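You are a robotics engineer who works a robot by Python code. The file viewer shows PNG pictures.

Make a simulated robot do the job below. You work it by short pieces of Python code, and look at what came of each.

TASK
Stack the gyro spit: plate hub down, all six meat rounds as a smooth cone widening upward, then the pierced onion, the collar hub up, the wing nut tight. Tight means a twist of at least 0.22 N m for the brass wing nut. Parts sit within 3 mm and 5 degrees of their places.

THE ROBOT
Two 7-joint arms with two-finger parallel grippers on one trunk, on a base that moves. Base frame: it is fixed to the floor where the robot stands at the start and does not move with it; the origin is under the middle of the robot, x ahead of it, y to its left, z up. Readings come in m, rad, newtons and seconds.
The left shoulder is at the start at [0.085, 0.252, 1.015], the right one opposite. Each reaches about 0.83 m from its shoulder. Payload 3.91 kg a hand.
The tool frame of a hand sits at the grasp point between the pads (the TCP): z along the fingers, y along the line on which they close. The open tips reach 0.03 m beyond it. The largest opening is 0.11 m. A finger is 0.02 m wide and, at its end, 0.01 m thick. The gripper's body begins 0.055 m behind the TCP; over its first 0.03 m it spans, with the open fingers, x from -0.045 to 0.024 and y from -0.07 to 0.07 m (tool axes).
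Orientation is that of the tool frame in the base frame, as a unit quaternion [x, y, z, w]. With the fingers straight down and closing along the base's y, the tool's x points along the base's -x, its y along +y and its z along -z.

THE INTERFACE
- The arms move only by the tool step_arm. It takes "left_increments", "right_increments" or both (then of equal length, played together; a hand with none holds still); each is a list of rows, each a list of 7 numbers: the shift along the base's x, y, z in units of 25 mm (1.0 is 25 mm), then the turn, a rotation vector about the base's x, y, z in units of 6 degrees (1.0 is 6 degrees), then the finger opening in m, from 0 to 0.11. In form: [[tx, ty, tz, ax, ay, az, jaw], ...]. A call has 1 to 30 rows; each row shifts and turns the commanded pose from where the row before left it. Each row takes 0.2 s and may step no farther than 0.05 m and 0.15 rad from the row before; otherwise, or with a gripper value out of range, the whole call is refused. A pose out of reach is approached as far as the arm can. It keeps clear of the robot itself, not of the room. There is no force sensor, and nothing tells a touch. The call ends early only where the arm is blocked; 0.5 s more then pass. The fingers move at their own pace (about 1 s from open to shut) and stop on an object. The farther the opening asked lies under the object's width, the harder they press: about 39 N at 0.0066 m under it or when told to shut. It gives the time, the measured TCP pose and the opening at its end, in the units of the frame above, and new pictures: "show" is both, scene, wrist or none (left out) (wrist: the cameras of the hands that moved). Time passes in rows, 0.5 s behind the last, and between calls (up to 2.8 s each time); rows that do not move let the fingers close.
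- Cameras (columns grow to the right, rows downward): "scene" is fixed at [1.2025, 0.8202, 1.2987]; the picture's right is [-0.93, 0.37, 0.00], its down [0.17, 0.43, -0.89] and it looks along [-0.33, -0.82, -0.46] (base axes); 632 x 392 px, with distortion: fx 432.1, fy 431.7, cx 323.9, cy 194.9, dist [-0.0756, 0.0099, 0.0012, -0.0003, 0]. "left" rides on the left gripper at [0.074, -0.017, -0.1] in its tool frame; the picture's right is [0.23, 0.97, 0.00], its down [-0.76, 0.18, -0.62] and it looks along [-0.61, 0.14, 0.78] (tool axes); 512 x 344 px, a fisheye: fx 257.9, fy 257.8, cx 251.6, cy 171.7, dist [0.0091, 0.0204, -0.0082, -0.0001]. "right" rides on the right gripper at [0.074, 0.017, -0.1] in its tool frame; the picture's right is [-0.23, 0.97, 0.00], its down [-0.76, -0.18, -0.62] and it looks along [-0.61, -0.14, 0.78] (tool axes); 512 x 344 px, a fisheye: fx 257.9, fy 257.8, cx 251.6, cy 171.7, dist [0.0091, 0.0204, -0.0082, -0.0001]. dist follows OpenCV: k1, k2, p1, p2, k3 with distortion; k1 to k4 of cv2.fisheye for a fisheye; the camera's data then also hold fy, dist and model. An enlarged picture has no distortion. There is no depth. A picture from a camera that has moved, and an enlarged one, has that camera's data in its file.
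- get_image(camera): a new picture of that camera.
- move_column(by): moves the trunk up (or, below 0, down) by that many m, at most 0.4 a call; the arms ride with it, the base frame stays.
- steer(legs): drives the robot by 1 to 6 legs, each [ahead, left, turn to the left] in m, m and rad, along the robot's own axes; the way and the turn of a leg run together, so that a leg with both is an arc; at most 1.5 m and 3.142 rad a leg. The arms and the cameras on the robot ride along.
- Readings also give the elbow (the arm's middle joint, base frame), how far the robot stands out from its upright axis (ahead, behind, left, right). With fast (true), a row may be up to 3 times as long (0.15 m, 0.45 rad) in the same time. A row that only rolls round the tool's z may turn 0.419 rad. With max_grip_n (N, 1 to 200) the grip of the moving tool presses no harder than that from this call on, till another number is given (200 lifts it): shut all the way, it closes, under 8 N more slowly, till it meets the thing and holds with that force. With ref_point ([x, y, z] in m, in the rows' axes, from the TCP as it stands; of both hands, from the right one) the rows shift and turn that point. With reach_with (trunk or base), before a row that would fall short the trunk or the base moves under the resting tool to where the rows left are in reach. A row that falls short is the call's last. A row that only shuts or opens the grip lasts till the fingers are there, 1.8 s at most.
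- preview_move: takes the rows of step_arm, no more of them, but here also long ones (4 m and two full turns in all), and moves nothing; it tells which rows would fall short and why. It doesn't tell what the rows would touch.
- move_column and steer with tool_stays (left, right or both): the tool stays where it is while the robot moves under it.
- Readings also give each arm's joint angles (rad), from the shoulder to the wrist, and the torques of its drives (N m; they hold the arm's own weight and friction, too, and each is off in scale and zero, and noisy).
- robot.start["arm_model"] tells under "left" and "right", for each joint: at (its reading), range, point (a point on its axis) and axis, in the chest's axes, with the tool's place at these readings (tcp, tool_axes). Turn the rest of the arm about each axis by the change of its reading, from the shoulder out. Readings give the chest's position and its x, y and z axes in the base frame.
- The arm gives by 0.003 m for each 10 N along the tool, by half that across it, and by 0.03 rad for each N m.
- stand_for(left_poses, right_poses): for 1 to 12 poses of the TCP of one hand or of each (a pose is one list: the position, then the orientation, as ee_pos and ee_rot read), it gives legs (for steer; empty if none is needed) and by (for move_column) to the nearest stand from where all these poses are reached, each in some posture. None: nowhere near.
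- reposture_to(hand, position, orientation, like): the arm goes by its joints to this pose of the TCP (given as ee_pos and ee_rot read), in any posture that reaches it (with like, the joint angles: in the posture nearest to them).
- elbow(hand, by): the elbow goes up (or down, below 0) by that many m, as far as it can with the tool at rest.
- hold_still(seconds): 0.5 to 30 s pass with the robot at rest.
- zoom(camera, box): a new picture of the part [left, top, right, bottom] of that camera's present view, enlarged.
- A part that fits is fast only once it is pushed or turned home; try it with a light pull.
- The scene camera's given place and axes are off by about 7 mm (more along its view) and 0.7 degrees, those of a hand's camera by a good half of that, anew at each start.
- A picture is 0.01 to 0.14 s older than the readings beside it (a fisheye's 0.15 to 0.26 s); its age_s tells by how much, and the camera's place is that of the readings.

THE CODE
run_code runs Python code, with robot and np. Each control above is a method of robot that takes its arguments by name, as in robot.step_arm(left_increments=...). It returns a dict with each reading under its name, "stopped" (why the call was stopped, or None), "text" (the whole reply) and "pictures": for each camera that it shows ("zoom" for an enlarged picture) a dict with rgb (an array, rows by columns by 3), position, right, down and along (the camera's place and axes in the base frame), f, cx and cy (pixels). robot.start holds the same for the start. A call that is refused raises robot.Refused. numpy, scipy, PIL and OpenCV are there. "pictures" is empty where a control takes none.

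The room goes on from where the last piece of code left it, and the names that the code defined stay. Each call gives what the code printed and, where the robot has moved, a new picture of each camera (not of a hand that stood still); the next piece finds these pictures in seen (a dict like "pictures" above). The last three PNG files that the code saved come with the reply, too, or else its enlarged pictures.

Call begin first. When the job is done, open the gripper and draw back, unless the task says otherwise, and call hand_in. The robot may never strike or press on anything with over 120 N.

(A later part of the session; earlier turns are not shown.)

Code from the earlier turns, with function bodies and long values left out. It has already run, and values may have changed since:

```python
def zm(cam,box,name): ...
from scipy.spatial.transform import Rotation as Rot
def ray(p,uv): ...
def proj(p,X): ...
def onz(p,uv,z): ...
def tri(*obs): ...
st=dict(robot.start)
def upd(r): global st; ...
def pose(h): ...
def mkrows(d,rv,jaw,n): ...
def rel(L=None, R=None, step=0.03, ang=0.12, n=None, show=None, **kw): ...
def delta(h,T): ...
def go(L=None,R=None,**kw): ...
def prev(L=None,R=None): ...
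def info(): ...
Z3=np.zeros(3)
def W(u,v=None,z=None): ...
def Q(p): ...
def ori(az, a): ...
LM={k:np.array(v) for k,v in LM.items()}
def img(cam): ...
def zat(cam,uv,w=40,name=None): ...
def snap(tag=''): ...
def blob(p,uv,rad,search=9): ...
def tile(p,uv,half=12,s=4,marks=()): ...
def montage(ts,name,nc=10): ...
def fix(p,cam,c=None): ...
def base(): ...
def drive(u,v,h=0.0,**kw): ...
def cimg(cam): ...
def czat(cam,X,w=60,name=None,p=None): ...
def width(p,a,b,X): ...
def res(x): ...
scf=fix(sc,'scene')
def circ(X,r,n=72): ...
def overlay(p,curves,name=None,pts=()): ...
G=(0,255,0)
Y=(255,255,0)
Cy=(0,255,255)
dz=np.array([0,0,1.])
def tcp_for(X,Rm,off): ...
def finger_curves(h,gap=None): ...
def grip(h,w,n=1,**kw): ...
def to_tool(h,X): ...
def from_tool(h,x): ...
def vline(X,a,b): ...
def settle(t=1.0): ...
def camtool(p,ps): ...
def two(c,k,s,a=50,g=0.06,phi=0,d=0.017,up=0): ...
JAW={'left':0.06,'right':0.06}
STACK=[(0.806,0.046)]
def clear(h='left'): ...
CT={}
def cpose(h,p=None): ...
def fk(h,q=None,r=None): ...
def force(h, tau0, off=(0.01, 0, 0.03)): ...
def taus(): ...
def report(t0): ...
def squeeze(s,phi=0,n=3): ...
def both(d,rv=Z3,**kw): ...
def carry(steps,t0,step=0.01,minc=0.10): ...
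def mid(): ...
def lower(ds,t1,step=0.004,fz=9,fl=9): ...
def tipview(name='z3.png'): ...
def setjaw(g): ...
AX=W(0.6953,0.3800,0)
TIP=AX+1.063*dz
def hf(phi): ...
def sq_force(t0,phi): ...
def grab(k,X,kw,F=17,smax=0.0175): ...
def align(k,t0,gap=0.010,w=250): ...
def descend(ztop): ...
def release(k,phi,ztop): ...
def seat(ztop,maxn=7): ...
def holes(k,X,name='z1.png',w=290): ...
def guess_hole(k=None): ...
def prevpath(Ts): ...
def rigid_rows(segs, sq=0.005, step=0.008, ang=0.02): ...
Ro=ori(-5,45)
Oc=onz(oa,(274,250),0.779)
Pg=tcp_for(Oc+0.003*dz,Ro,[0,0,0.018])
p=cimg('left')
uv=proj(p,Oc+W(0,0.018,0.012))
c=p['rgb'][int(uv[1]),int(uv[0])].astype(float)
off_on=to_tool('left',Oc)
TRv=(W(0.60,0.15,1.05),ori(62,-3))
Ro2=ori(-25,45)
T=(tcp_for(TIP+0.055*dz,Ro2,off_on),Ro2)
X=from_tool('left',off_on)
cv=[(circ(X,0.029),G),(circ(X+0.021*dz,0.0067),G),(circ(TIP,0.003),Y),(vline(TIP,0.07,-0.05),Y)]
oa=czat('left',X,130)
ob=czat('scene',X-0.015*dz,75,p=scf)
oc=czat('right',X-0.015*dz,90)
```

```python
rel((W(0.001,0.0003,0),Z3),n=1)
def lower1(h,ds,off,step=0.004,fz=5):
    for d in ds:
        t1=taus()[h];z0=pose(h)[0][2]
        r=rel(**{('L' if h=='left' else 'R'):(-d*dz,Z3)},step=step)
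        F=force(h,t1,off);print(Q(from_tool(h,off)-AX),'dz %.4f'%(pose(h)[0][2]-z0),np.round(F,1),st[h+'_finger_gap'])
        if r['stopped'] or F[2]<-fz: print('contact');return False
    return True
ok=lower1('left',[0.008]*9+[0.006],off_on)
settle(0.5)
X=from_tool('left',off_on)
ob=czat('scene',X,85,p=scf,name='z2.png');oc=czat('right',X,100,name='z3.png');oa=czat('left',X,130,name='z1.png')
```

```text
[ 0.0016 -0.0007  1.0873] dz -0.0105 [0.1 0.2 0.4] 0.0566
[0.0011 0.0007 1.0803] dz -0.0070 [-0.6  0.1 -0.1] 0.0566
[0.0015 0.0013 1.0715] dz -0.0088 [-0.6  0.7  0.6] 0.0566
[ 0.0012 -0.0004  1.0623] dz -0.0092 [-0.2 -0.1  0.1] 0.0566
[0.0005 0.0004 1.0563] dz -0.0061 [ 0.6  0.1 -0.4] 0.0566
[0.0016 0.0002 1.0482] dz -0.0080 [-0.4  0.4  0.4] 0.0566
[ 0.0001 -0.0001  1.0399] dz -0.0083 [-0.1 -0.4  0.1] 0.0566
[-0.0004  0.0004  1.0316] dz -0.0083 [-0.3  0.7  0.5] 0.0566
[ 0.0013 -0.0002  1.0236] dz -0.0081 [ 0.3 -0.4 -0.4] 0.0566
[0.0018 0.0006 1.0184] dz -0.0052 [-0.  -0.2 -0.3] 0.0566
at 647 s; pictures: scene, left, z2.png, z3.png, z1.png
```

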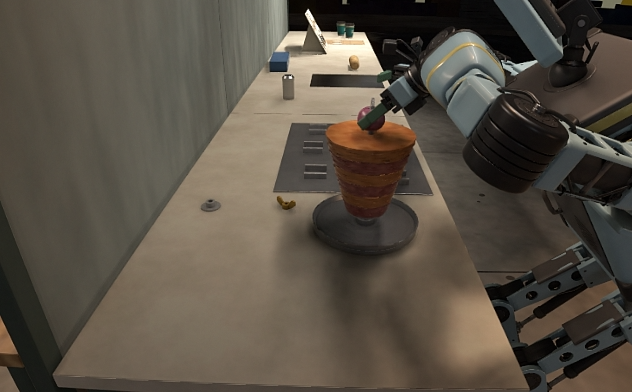

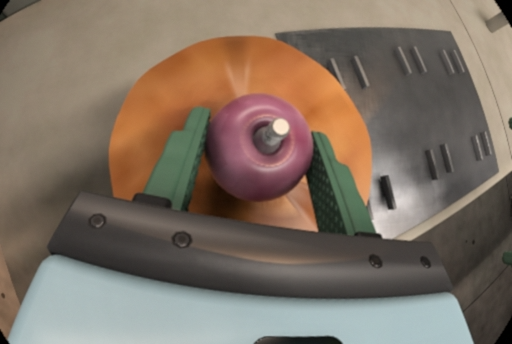

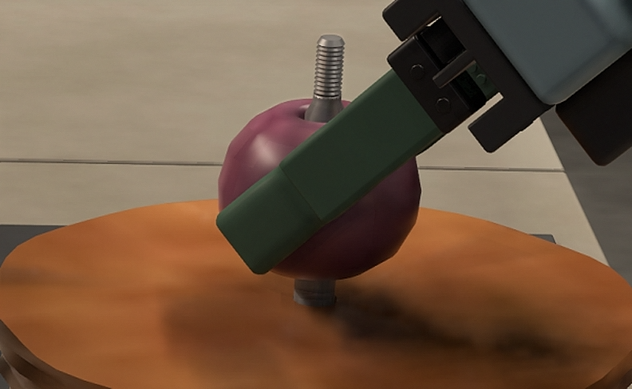

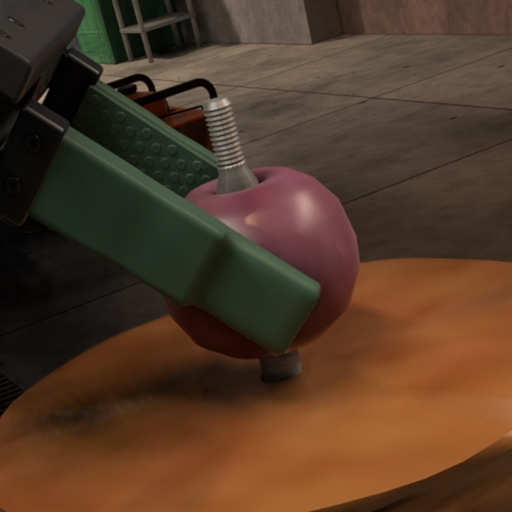

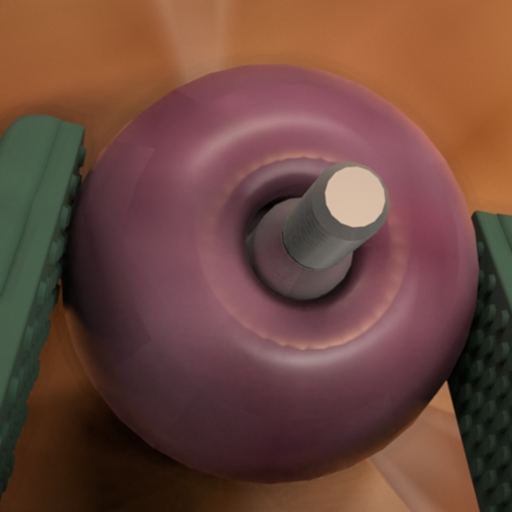

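```python
def touch(h,off,n,d=0.0015,fz=2.5):
    settle(0.5);t1=taus()[h]
    for i in range(n):
        rel(**{('L' if h=='left' else 'R'):(-d*dz,Z3)},n=2)
        F=force(h,t1,off);print('%.4f'%from_tool(h,off)[2],np.round(F,1))
        if F[2]<-fz: return True
    return False
print(touch('left',off_on,8))
grip('left',0.085,4)
rel((0.03*dz,Z3),step=0.01)
rel((W(-0.03,0.03,0.06),Z3),step=0.015);settle(0.5)
X=AX+1.02*dz
ob=czat('scene',X,85,p=scf,name='z2.png');oc=czat('right',X,100)
overlay(oc,[(circ(AX+z*dz,0.015),G) for z in (1.03,)],'z3.png')
```

```text
1.0163 [ 0.8 -0.7 -0.9]
1.0158 [ 1.  -0.3 -0.8]
1.0118 [ 0.5 -0.  -0.6]
1.0117 [ 0.1 -0.1 -0.3]
1.0098 [ 0.2 -0.  -0.1]
1.0090 [ 0.3  0.2 -0.1]
1.0063 [ 1.2 -0.4 -0.8]
1.0060 [ 1.7 -0.7 -6.2]
True
at 656 s; pictures: scene, left, z2.png, z3.png
```

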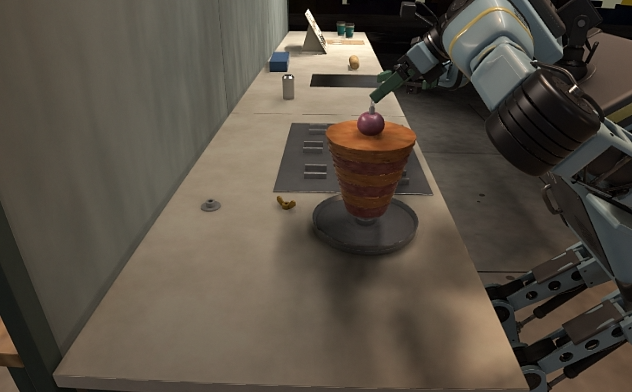

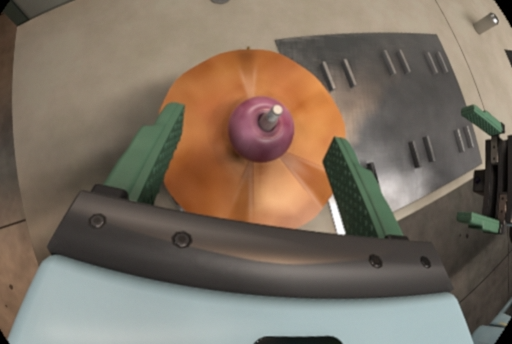

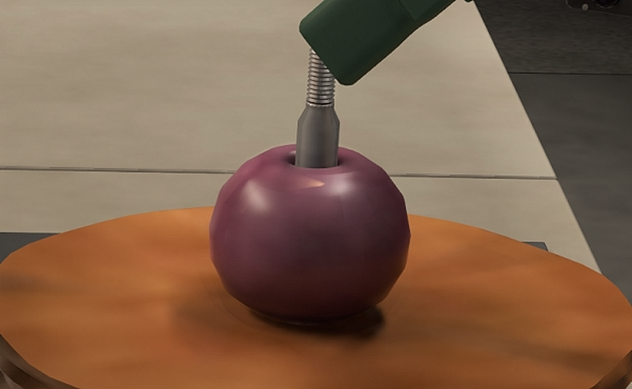

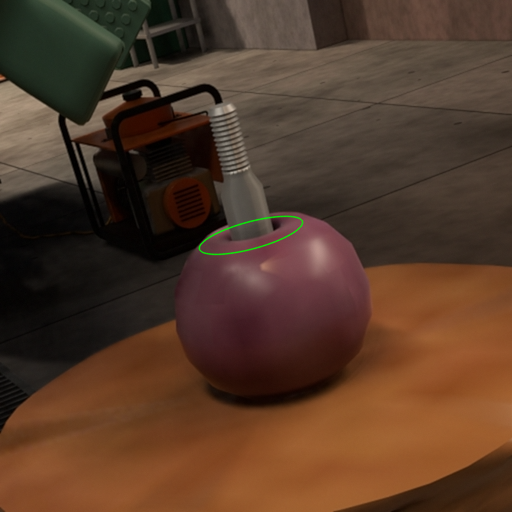

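```python
STACK.append((1.01,0.03))
JAW['right']=0.05
TL=(W(0.56,0.68,1.10),ori(-45,35));TR=(W(0.57,0.02,1.08),ori(10,55))
t=prev(TL,TR);print(t)
if t.startswith('every'):
    go(TL,TR)
    drive(0.16,0.21);drive(0.16,0.21,np.radians(40));print(clear(),clear('right'))
    drive(0.24,0.21,np.radians(40));print(clear(),clear('right'))
    Rc=ori(25,72)
    T1=(W(0.95,0.2,1.0),Rc);T2=(LM['col']+0.09*dz+W(-0.012,-0.005,0),Rc)
    print(prev(None,T1),prev(None,T2))
```

```text
every row is in reach
left off [ 0.0016 -0.0023  0.0026] [ 0.0061 -0.001   0.0002]
base [ 0.1572  0.2167 -0.007 ]
base [0.1609 0.2068 0.696 ]
[0.54  0.607 0.501] [0.332 0.301 0.194]
base [0.2426 0.2117 0.696 ]
[0.462 0.545 0.443] [0.287 0.297 0.198]
every row is in reach every row is in reach
at 665 s; pictures: scene, right, left
```

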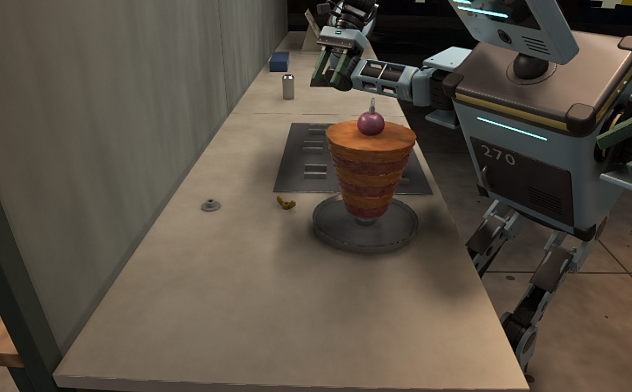

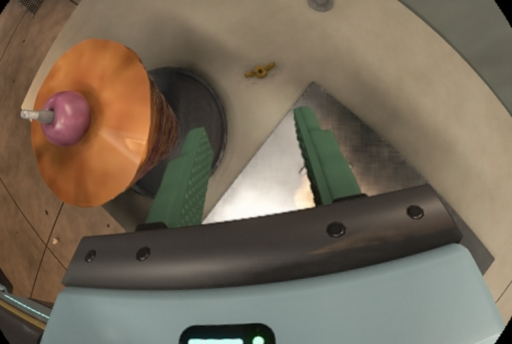

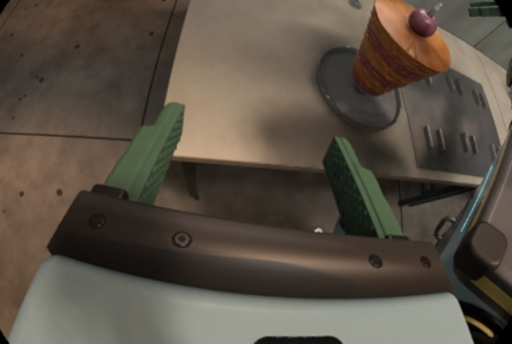

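```python
go(None,T1,step=0.025);print(clear('right'))
go(None,(T2[0]+0.05*dz,Rc),step=0.025);print(clear('right'))
go(None,T2,step=0.02);settle(0.5);print(clear('right'),Q(st['right_elbow']))
ca=czat('right',LM['col'],100,name='z1.png');cb=czat('scene',LM['col'],44,p=scf,name='z2.png')
print(proj(ca,LM['col']),proj(cb,LM['col']))
for uv in ((54,376),(200,155),(289,32)): print(Q(onz(scf,uv,0.758)))
```

```text
[0.277 0.266 0.221]
[0.206 0.201 0.258]
[0.211 0.198 0.244] [0.8013 0.0746 0.9726]
[252.6129 266.1312] [318.7521 197.4609]
[1.176  0.8421 0.758 ]
[ 1.2059 -0.0101  0.758 ]
[ 1.2745 -3.0123  0.758 ]
at 671 s; pictures: scene, right, z1.png, z2.png
```

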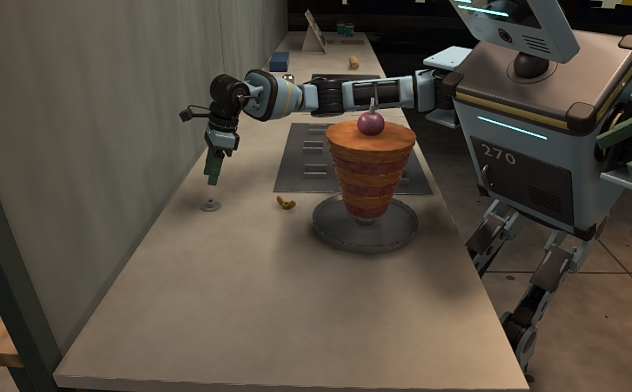

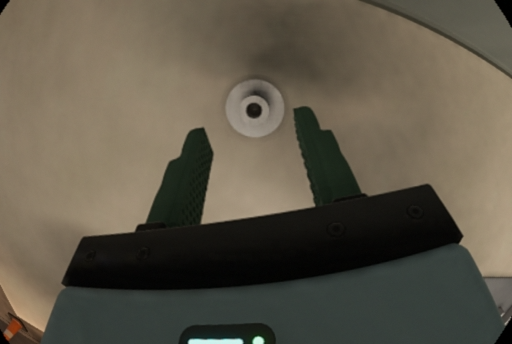

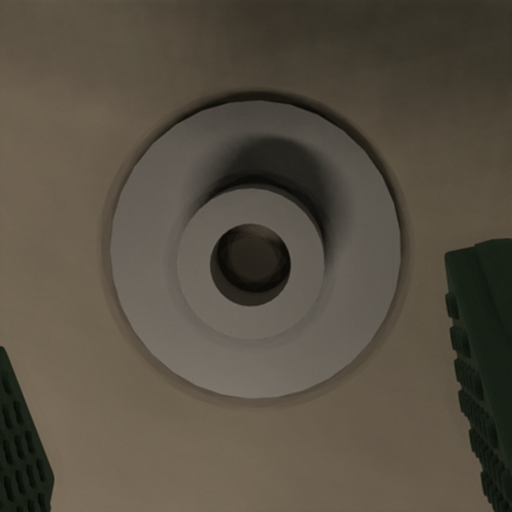

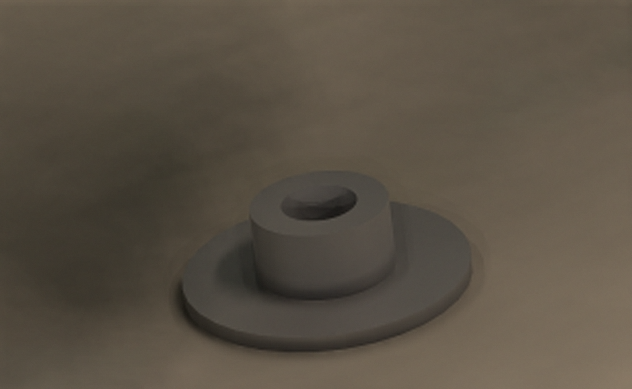

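```python
ct,e=tri((ca,(251,265)),(cb,(319,203)));print('hub top',Q(ct),e)
cf,e=tri((ca,(256,249)),(cb,(326,270)));print('flange top',Q(cf),e)
print('hub',width(ca,(177,264),(325,264),ct),'hole',width(ca,(210,265),(292,265),ct),'flange',width(ca,(111,249),(401,249),cf))
print(Q(onz(ca,(251,265),ct[2])),Q(onz(ca,(256,249),cf[2])))
overlay(cb,[(circ(ct,0.012),G),(circ(ct-0.012*dz,0.025),G),(circ(ct-0.015*dz,0.025),Y)],'z2.png')
Ch=onz(ca,(251,265),ct[2])
hz=W(np.cos(np.radians(25)),np.sin(np.radians(25)),0)
low=Ch-0.007*hz;low[2]=cf[2]+0.002
Pg=low-Rc@np.array([-0.01,0,0.03])
JAW['right']=0.045
go(None,(Pg+0.025*dz,Rc),step=0.012);settle(0.5)
d,_=delta('right',(Pg,Rc));print(Q(d))
ca2=czat('right',Ch,120);overlay(ca2,[(circ(Ch,0.012),G),(circ(Ch,0.0067),G)]+finger_curves('right'),'z1.png')
```

```text
hub top [1.0789 0.3155 0.7731] [array([0., 0.]), array([-0.,  0.])]
flange top [1.0795 0.3155 0.7594] [array([0.3, 2.1]), array([-2. ,  0.5])]
hub 0.024284379869505945 hole 0.01347283864935461 flange 0.050246812071227547
[1.0789 0.3155 0.7731] [1.0798 0.3156 0.7594]
[ 0.0008 -0.0007 -0.027 ]
at 673 s; pictures: scene, right, z2.png, z1.png
```

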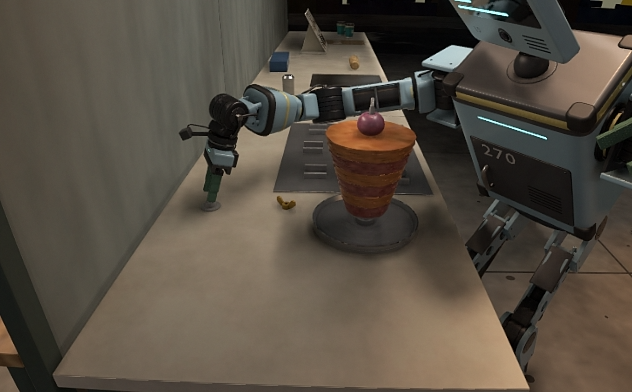

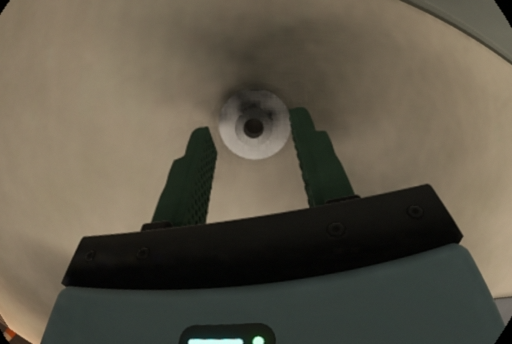

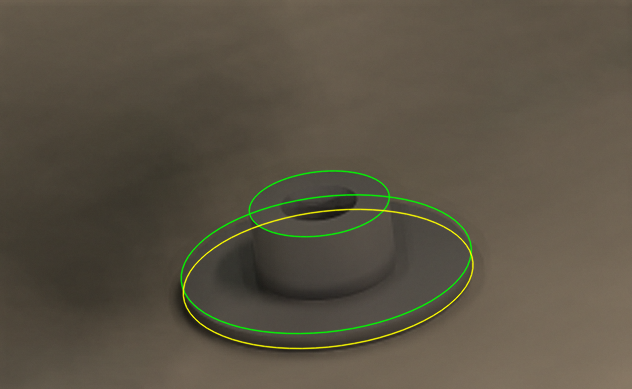

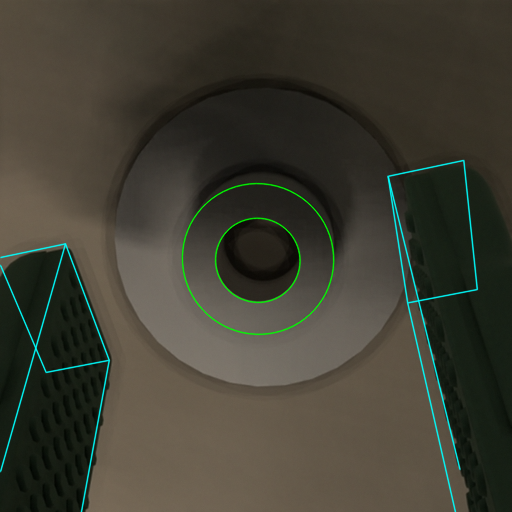

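```python
rel(None,(W(0.0006,-0.0005,-0.0255),Z3),step=0.005);settle(0.5)
print(Q(from_tool('right',[-0.01,0,0.03])))
grip('right',0.032,3);grip('right',0.0,4,max_grip_n=22);settle(0.5);print(st['right_finger_gap'])
off_c=to_tool('right',Ch);print(off_c);off_c[1]=0
rel(None,(0.05*dz,Z3),step=0.008);settle(0.5);print(st['right_finger_gap'])
X=from_tool('right',off_c)
cv=[(circ(X,0.012),G),(circ(X,0.0067),G),(circ(X-0.0125*dz,0.025),G)]
ca=czat('right',X,120);overlay(ca,cv,'z1.png');cb=czat('scene',X,50,p=scf);overlay(cb,cv,'z2.png')
```

```text
[1.0717 0.3137 0.7631]
0.0229
[-0.0001  0.0016  0.0227]
0.0229
at 680 s; pictures: scene, right, z1.png, z2.png
```

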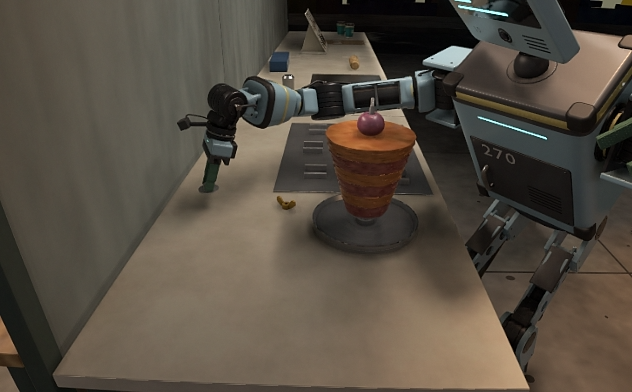

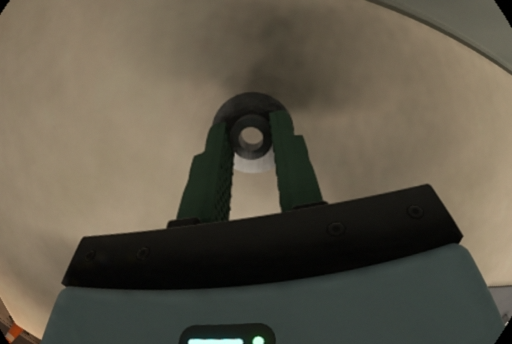

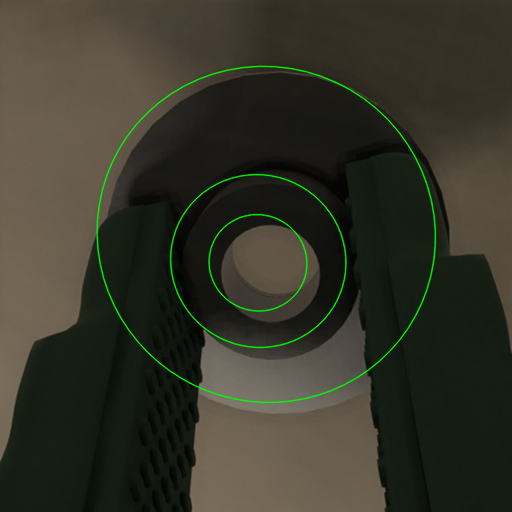

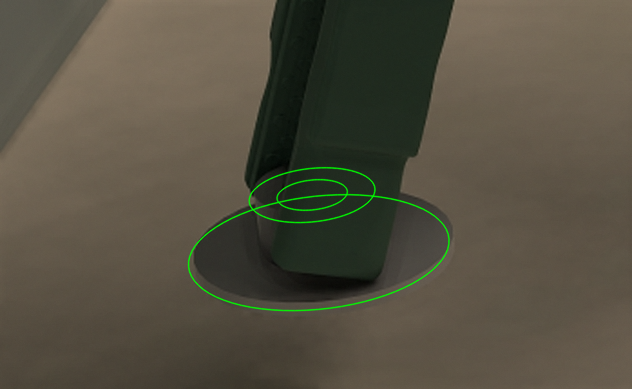

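```python
go(None,(W(0.93,0.20,0.93),Rc),step=0.02);print(clear('right'))
r=upd(robot.move_column(by=0.18));info();print(Q(pose('right')[0]),Q(pose('left')[0]))
Rc2=ori(70,72)
T1=(tcp_for(W(0.80,0.27,1.12),Rc2,off_c),Rc2);T2=(tcp_for(TIP+0.04*dz,Rc2,off_c),Rc2)
print(prev(None,T1),prev(None,T2))
TLv=(W(0.56,0.57,1.035),ori(-53,0));print(prev(TLv))
```

```text
[0.284 0.219 0.191]
time 685.3
left_ee_pos [0.6113, 0.4883, 1.277]
left_ee_rot [0.858, -0.221, 0.448, 0.119]
left_finger_gap 0.0856
left_joint angles [1.552, 1.431, -0.459, 2.196, -1.206, 1.225, 0.089]
left_joint torques [10.31, 2.9, 8.92, -1.04, 0.07, -1.06, -0.05]
left_elbow [0.2592, 0.6833, 1.1969]
right_ee_pos [0.9307, -0.2002, 1.1109]
right_ee_rot [0.988, 0.008, 0.155, -0.001]
right_finger_gap 0.0229
right_joint angles [1.532, 1.103, -0.742, 1.705, -1.916, 1.824, 0.674]
right_joint torques [15.31, 4.27, 7.81, 1.41, -0.16, -0.34, -0.01]
right_elbow [0.6565, -0.3694, 1.1522]
robot x, y, heading [0.3086, 0.093, 0.272]
stands out [0.576, 0.28, 0.652, 0.616]
chest position [0.3347, 0.1007, 1.2012]
trunk travel left (down, up) [-0.453, 0.061]
[0.9307 0.2004 1.1109] [0.3563 0.6966 1.277 ]
every row is in reach every row is in reach
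every row is in reach
at 685 s; pictures: scene, right, left
```

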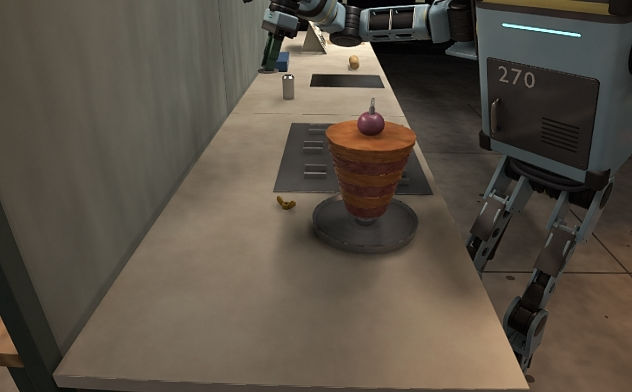

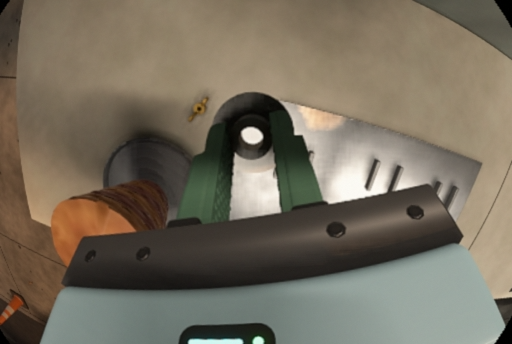

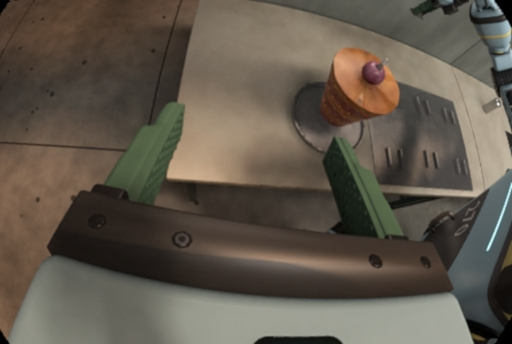

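```python
TLv=(W(0.57,0.56,1.035),ori(-54,-4))
go(TLv,T1,step=0.025);go(None,T2,step=0.015)
go(None,(tcp_for(TIP+0.026*dz,Rc2,off_c),Rc2),step=0.007);settle(1.0)
X=from_tool('right',off_c);print(Q(X-TIP))
cv=[(circ(X,0.0067),G),(circ(X-0.0125*dz,0.025),G),(circ(TIP,0.003),Y),(vline(TIP,0.04,-0.03),Y)]
ca=czat('right',X,100);overlay(ca,cv,'z1.png')
cb=czat('scene',X-0.02*dz,60,p=scf);overlay(cb,cv,'z2.png')
cc=czat('left',X-0.02*dz,70);overlay(cc,cv,'z3.png')
```

```text
[-0.0018  0.      0.0264]
at 693 s; pictures: scene, right, left, z1.png, z2.png, z3.png
```

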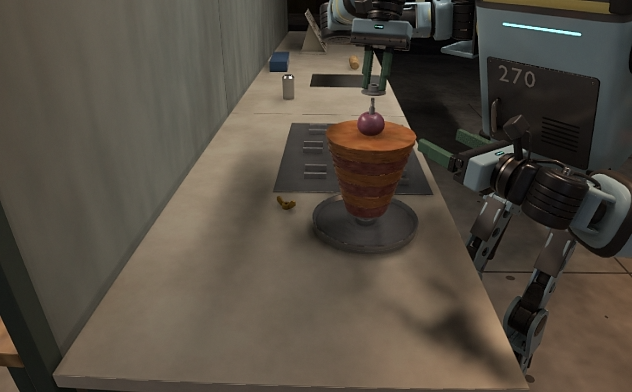

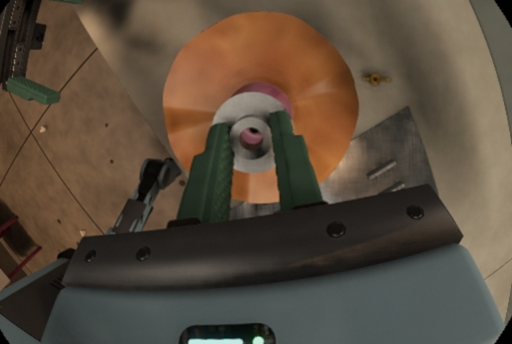

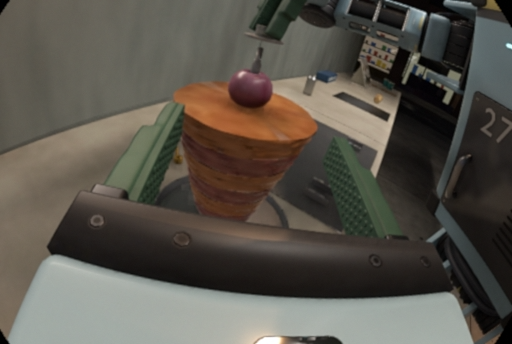

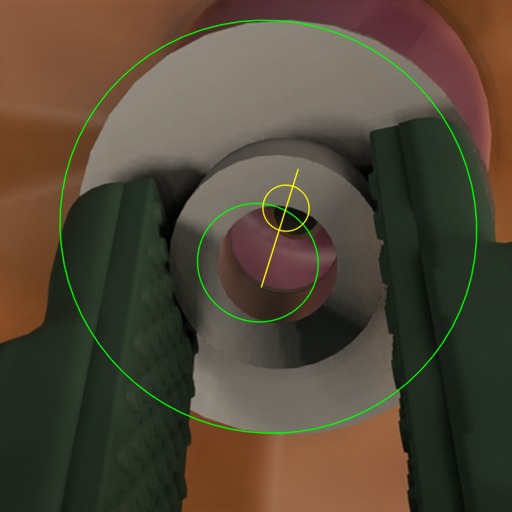

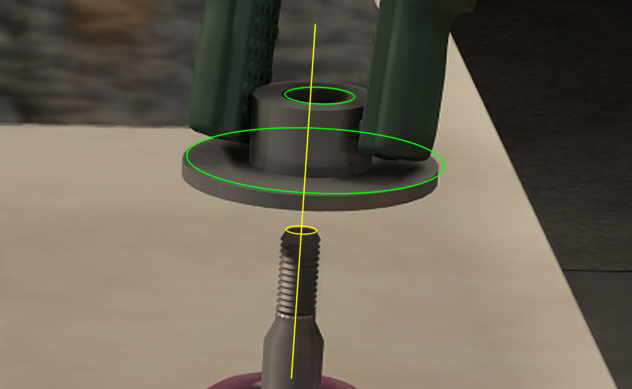

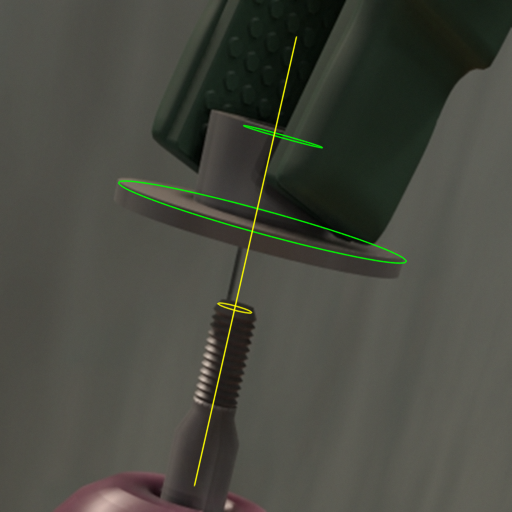

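```python
rel(None,(W(0.001,-0.0002,0),Z3),n=1)
ok=lower1('right',[0.008]*4+[0.005],off_c,fz=4)
if ok: print(touch('right',off_c,7,fz=2.5))
X=from_tool('right',off_c)
cb=czat('scene',X-0.01*dz,60,p=scf,name='z2.png');cc=czat('left',X-0.01*dz,70,name='z3.png')
```

```text
[ 0.0007 -0.0007  1.0806] dz -0.0068 [-0.1  0.1  0.1] 0.0229
[0.0011 0.0009 1.0729] dz -0.0077 [-0.3 -0.9  1.5] 0.0229
[-0.0001 -0.0009  1.0645] dz -0.0084 [ 0.2  1.  -1.6] 0.0229
[-0.0003 -0.001   1.0559] dz -0.0086 [-0.3 -0.7  0.6] 0.0229
[-0.0004 -0.0007  1.0525] dz -0.0034 [-0.1 -0.7  0.1] 0.0229
1.0506 [ 0.3  0.2 -0.5]
1.0480 [ 0.3  0.3 -0.5]
1.0480 [ 0.2  0.3 -0.3]
1.0457 [ 0.3  0.3 -0.2]
1.0459 [ 0.6  0.8 -3.5]
True
at 701 s; pictures: scene, right, z2.png, z3.png
```

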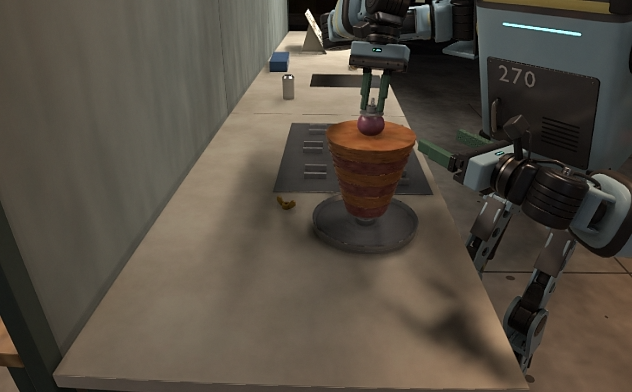

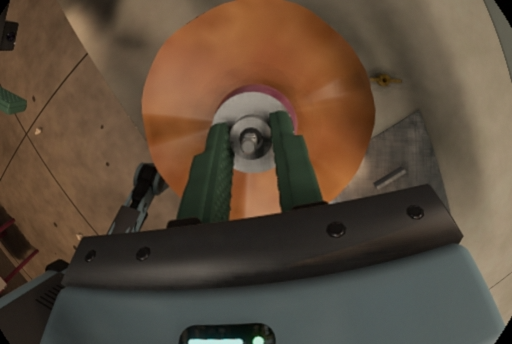

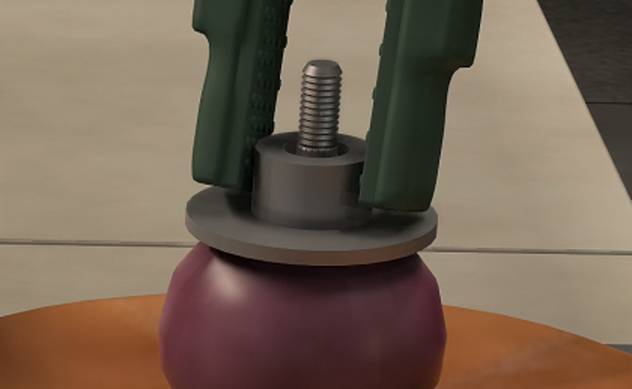

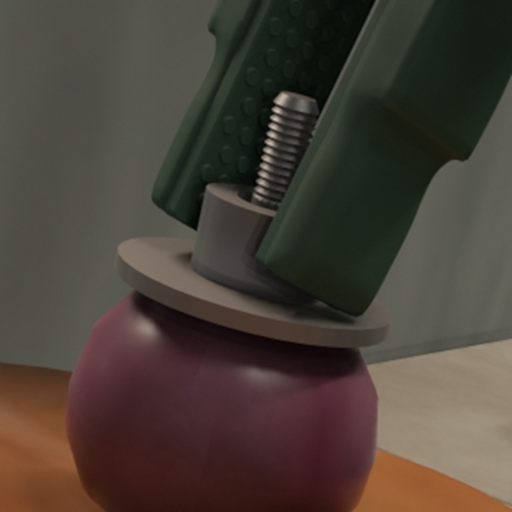

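```python
grip('right',0.045,4)
rel(None,(0.05*dz,Z3),step=0.01);settle(0.5)
X=AX+1.045*dz
cb=czat('scene',X,50,p=scf,name='z2.png');cc=czat('left',X,60,name='z3.png')
Rn=ori(45,85)
T1=(W(0.89,0.22,1.10),Rn);T2=(W(0.90,0.27,0.95),Rn)
print(prev(None,T1));go(None,T1,step=0.025)
print(prev(None,T2),prev(None,(W(0.888,0.308,0.79),ori(45,90))))
pr=cimg('right');print(proj(pr,LM['nut']))
```

```text
every row is in reach
every row is in reach every row is in reach
[207.4199  30.8548]
at 707 s; pictures: scene, right, z2.png, z3.png
```

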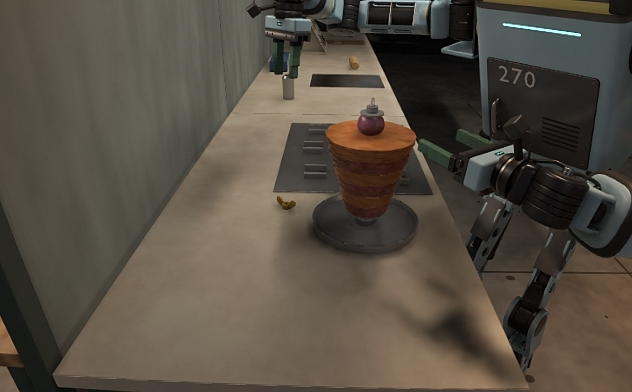

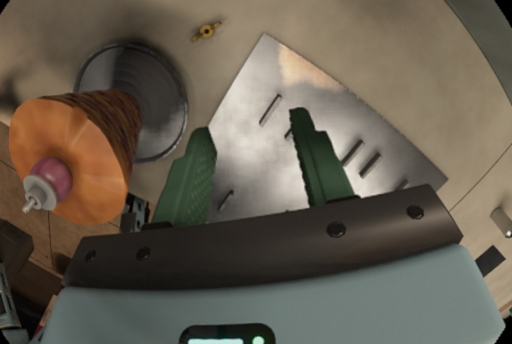

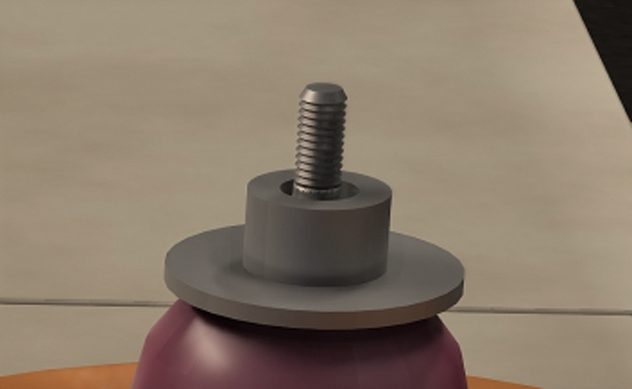

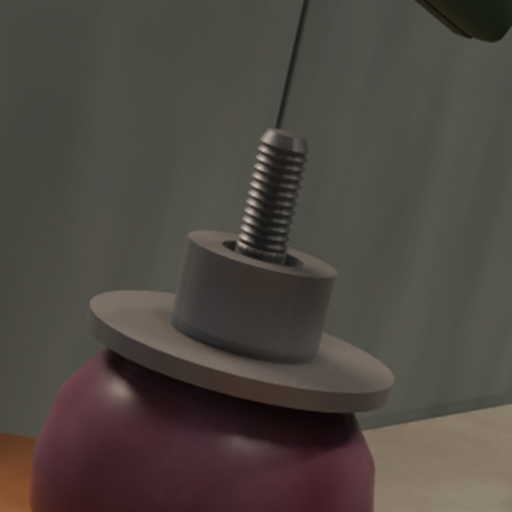

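```python
go(None,(W(0.89,0.29,0.93),ori(45,80)),step=0.02);settle(0.5);print(clear('right'),Q(st['right_elbow']))
na=czat('right',LM['nut'],80,name='z1.png');nb=czat('scene',LM['nut'],44,p=scf,name='z2.png')
```

```text
[0.326 0.172 0.118] [ 0.7561 -0.0217  1.1175]
at 710 s; pictures: scene, right, z1.png, z2.png
```

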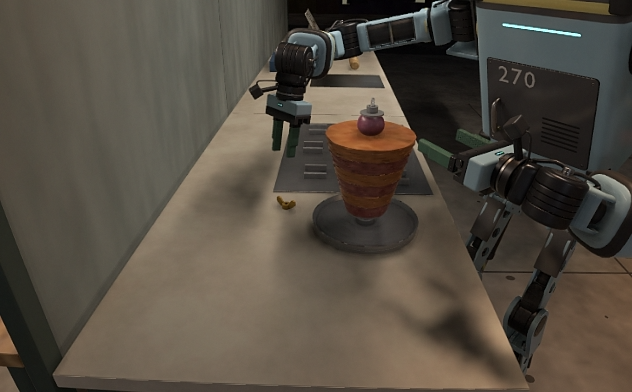

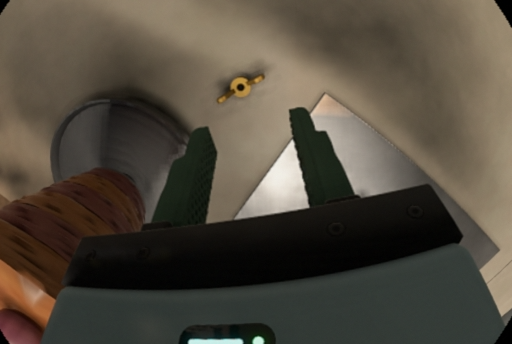

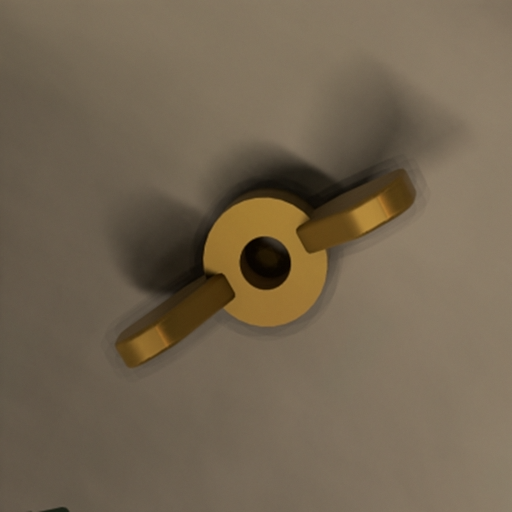

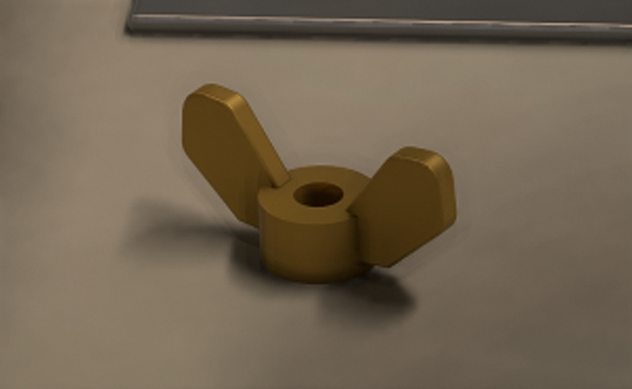

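```python
nt,e=tri((na,(265.5,262.5)),(nb,(318,194)));print('hub top',Q(nt),e)
w1,e=tri((na,(392,198)),(nb,(213,91)));print('wing1',Q(w1),e)
w2,e=tri((na,(146,348)),(nb,(420,155)));print('wing2',Q(w2),e)
print('hub',width(na,(204,262),(327,262),nt),'hole',width(na,(240,263),(291,263),nt))
a_=Q(onz(na,(409,187),0.779));b_=Q(onz(na,(123,356),0.779));print(a_,b_,np.linalg.norm(a_-b_))
wa=np.degrees(np.arctan2(a_[1]-b_[1],a_[0]-b_[0]));print('wing azimuth',wa)
overlay(nb,[(circ(nt,0.0095),G),(circ(nt-0.012*dz,0.0095),Y)],'z2.png')
print(st['right_joint angles'])
Rn=ori(wa,90)
print(prev(None,(nt+0.07*dz,Rn)),prev(None,(nt+0.02*dz,Rn)))
```

```text
hub top [0.8885 0.3073 0.7691] [array([-0.4,  1.4]), array([-1.3,  0.3])]
wing1 [0.9092 0.2955 0.7821] [array([-3.1,  8.9]), array([-7.9,  1.5])]
wing2 [0.869  0.3175 0.7833] [array([ 0.1, -0.4]), array([ 0.4, -0.1])]
hub 0.021009825633963104 hole 0.008718268486266015
[0.9131 0.2942 0.779 ] [0.8644 0.3202 0.779 ] 0.0551811039386316
wing azimuth -28.051519227066933
[1.499, 0.962, -1.199, 1.611, -1.895, 1.44, 0.517]
every row is in reach every row is in reach
at 710 s; pictures: scene, z2.png
```

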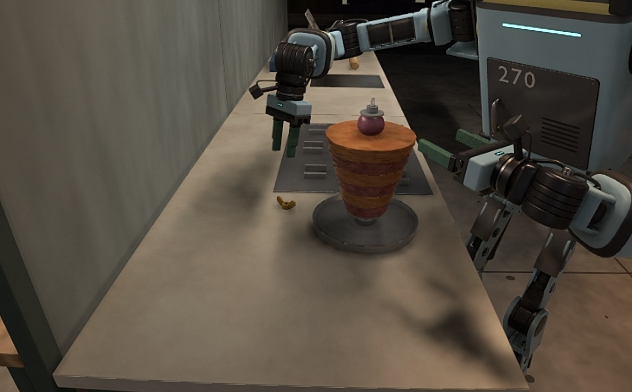

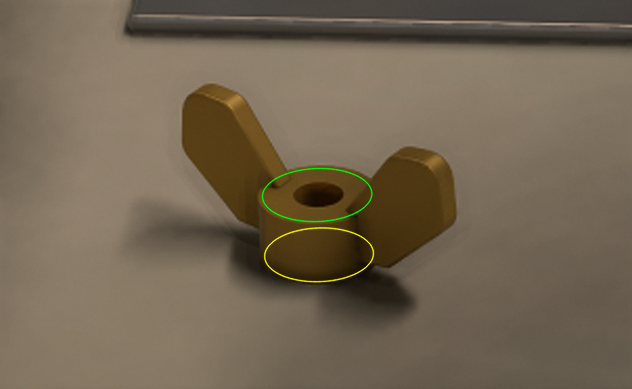

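```python
JAW['right']=0.04
go(None,(nt+0.13*dz+W(0.01,-0.005,0),Rn),step=0.02);print(clear('right'))
go(None,(nt+0.06*dz,Rn),step=0.015);settle(0.5);print(clear('right'),st['right_joint angles'])
go(None,(nt+0.045*dz,Rn),step=0.006);settle(0.5)
print(Q(pose('right')[0]-nt),Q(cpose('right')[0]-nt),Q(pose('right')[1][:,2]),Q(cpose('right')[1][:,2]))
na=czat('right',nt,130);overlay(na,[(circ(nt,0.0105),G),(circ(nt,0.0043),G)]+finger_curves('right'),'z1.png')
nb=czat('scene',nt+0.01*dz,50,p=scf);overlay(nb,finger_curves('right'),'z2.png')
```

```text
[0.279 0.158 0.123]
[0.264 0.116 0.111] [1.36, 0.745, -1.173, 1.288, -1.95, 1.459, 1.669]
[0.     0.0011 0.0454] [-0.001  -0.0001  0.0447] [ 0.0021  0.0019 -1.    ] [ 0.0019  0.     -1.    ]
at 716 s; pictures: scene, right, z1.png, z2.png
```

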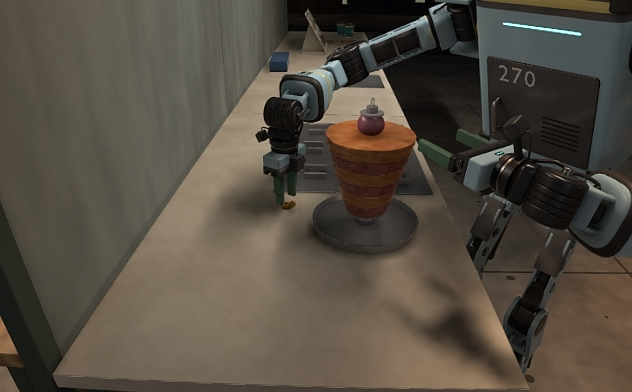

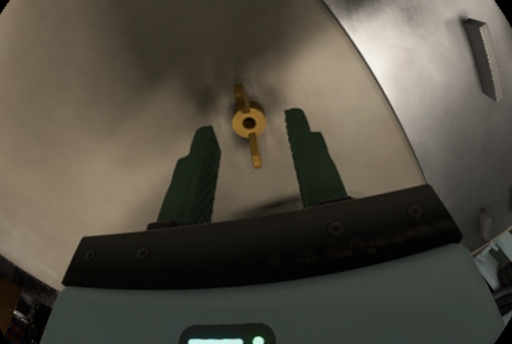

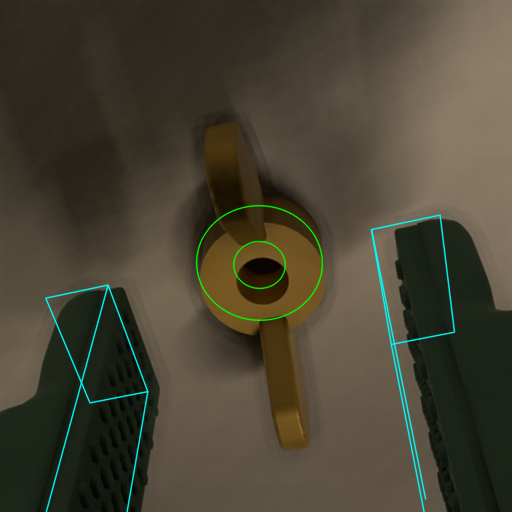

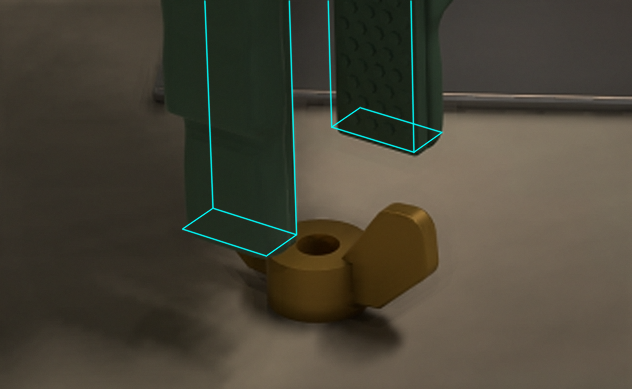

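```python
def tcam(h,p):
    # picture p (already corrected) with its camera placed in the tool frame, free of reading noise
    q=dict(p);q['position']=CT[h][0];q['right'],q['down'],q['along']=CT[h][1].T
    return fix(q,h)
print('tri',Q(tri((na,(262.5,280)),(nb,(317.5,244)))[0]),tri((na,(262.5,280)),(nb,(317.5,244)))[1])
print('on z',Q(onz(na,(262.5,280),0.7695)),Q(onz(nb,(317.5,244),0.7695)))
tc=tcam('right',na);print('tool frame',onz(tc,(262.5,280),0.045))
print(camtool(img('right'),pose('right')),CT['right'][0],Rot.from_matrix(CT['right'][1]).as_rotvec())
def fc_tool(g):
    o=[]
    for s in (1,-1):
        o.append((np.array([[0.01,s*g,-0.03],[0.01,s*g,0.03],[-0.01,s*g,0.03],[-0.01,s*g,-0.03]]),Cy))
    return o
overlay(tc,fc_tool(st['right_finger_gap']/2)+[(circ([0,0,0.045],0.0105),G)],'z1.png')
```

```text
tri [0.8874 0.3084 0.7703] [array([-4.4, -3.2]), array([ 4.3, -1.5])]
on z [0.8862 0.3085 0.7695] [0.8884 0.3077 0.7695]
tool frame [-0.0023 -0.0006  0.045 ]
(array([ 0.0734,  0.0177, -0.0999]), array([-0.4797, -0.6002,  1.7244])) [ 0.0738  0.0163 -0.1005] [-0.4793 -0.6021  1.7232]
at 716 s; pictures: z1.png
```

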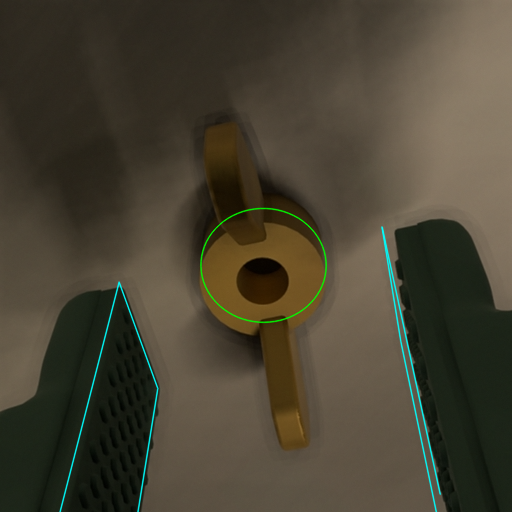

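```python
rel(None,(Rn@np.array([-0.0015,-0.0003,0.0237]),Z3),step=0.005);settle(0.5)
print(Q(pose('right')[0]),clear('right'))
na=czat('right',nt,120);tc=tcam('right',na)
overlay(tc,fc_tool(st['right_finger_gap']/2)+[(circ([0,0,0.0205],0.0105),G),(circ([0,0,0.0205],0.0043),G)],'z1.png')
nb=czat('scene',nt+0.005*dz,44,p=scf);overlay(nb,finger_curves('right'),'z2.png')
```

```text
[0.8878 0.3085 0.7912] [0.248 0.108 0.11 ]
at 718 s; pictures: scene, right, z1.png, z2.png
```

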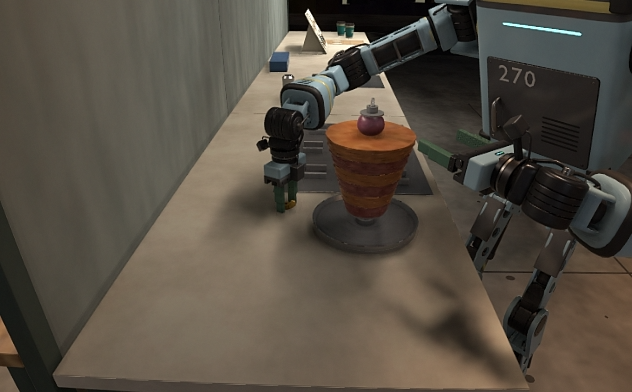

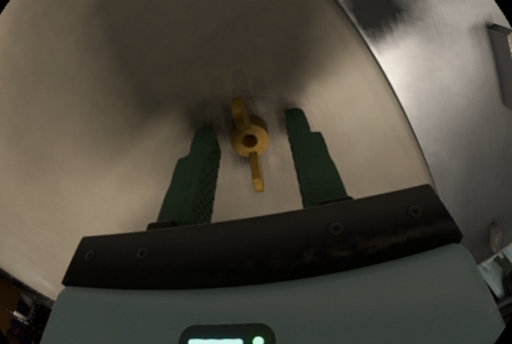

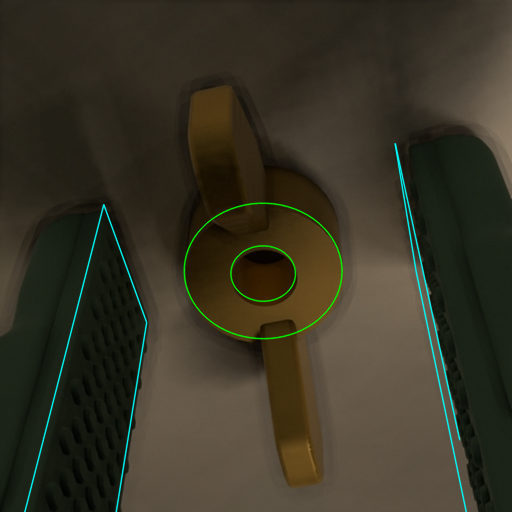

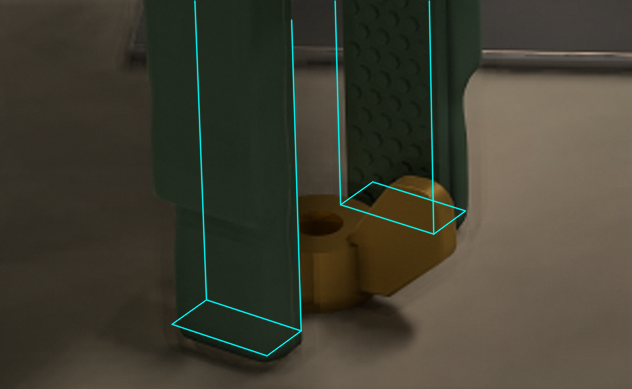

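```python
grip('right',0.028,3,max_grip_n=200);grip('right',0.0,4);settle(0.5);print(st['right_finger_gap'],st['right_joint torques'])
rel(None,(0.03*dz,Z3),step=0.008);settle(0.5)
OFFN=np.array([0,0,0.0205])
X=from_tool('right',OFFN)
na=czat('right',X,120);tc=tcam('right',na)
overlay(tc,[(circ(OFFN,0.0105),G),(circ(OFFN,0.0043),G)],'z1.png')
nb=czat('scene',X,44,p=scf,name='z2.png');print(st['right_finger_gap'])
T1=(W(0.90,0.29,1.125),Rn);T2=(TIP+0.062*dz,ori(135,90))
print(prev(None,T1))
```

```text
0.0197 [17.84, 3.68, 6.84, 2.63, -0.04, -0.11, -0.06]
0.0197
every row is in reach
at 722 s; pictures: scene, right, z1.png, z2.png
```

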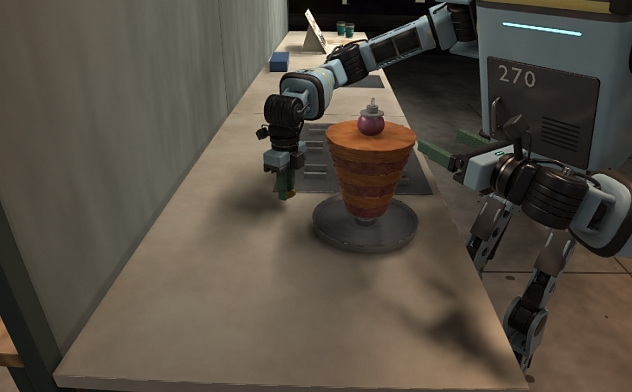

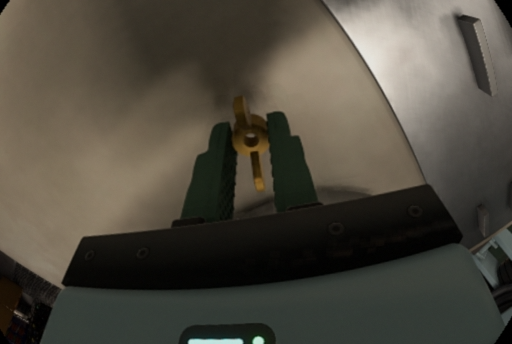

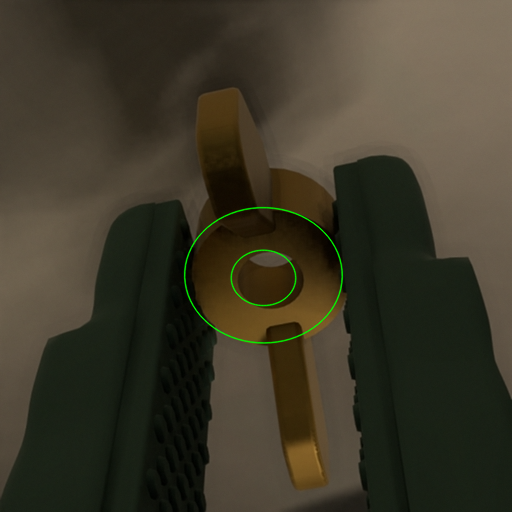

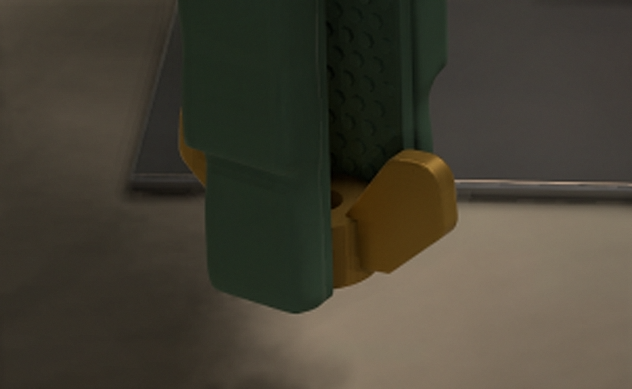

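```python
go(None,(W(0.90,0.295,0.95),Rn),step=0.02);go(None,T1,step=0.025)
go(None,(W(0.80,0.33,1.13),ori(50,90)),step=0.02)
T=(TIP+0.062*dz,ori(120,90));print(prev(None,T));go(None,T,step=0.015);settle(0.5)
print(st['right_joint angles'],Q(st['right_elbow']))
j7=st['right_joint angles'][6]
def rollrows(ang,dzz=0.0,per=0.3):
    n=max(1,int(np.ceil(abs(ang)/per)));return mkrows([0,0,dzz],[0,0,ang],JAW['right'],n)
print(robot.preview_move(right_increments=rollrows(j7+2.8,per=0.3))['text'])
print(robot.preview_move(right_increments=rollrows(j7-2.8,per=0.3))['text'])
```

```text
every row is in reach
[2.093, 0.661, -1.417, 1.845, -1.375, 1.777, -0.182] [0.7658 0.0893 1.2481]
every row is in reach
every row is in reach
at 732 s; pictures: scene, right
```

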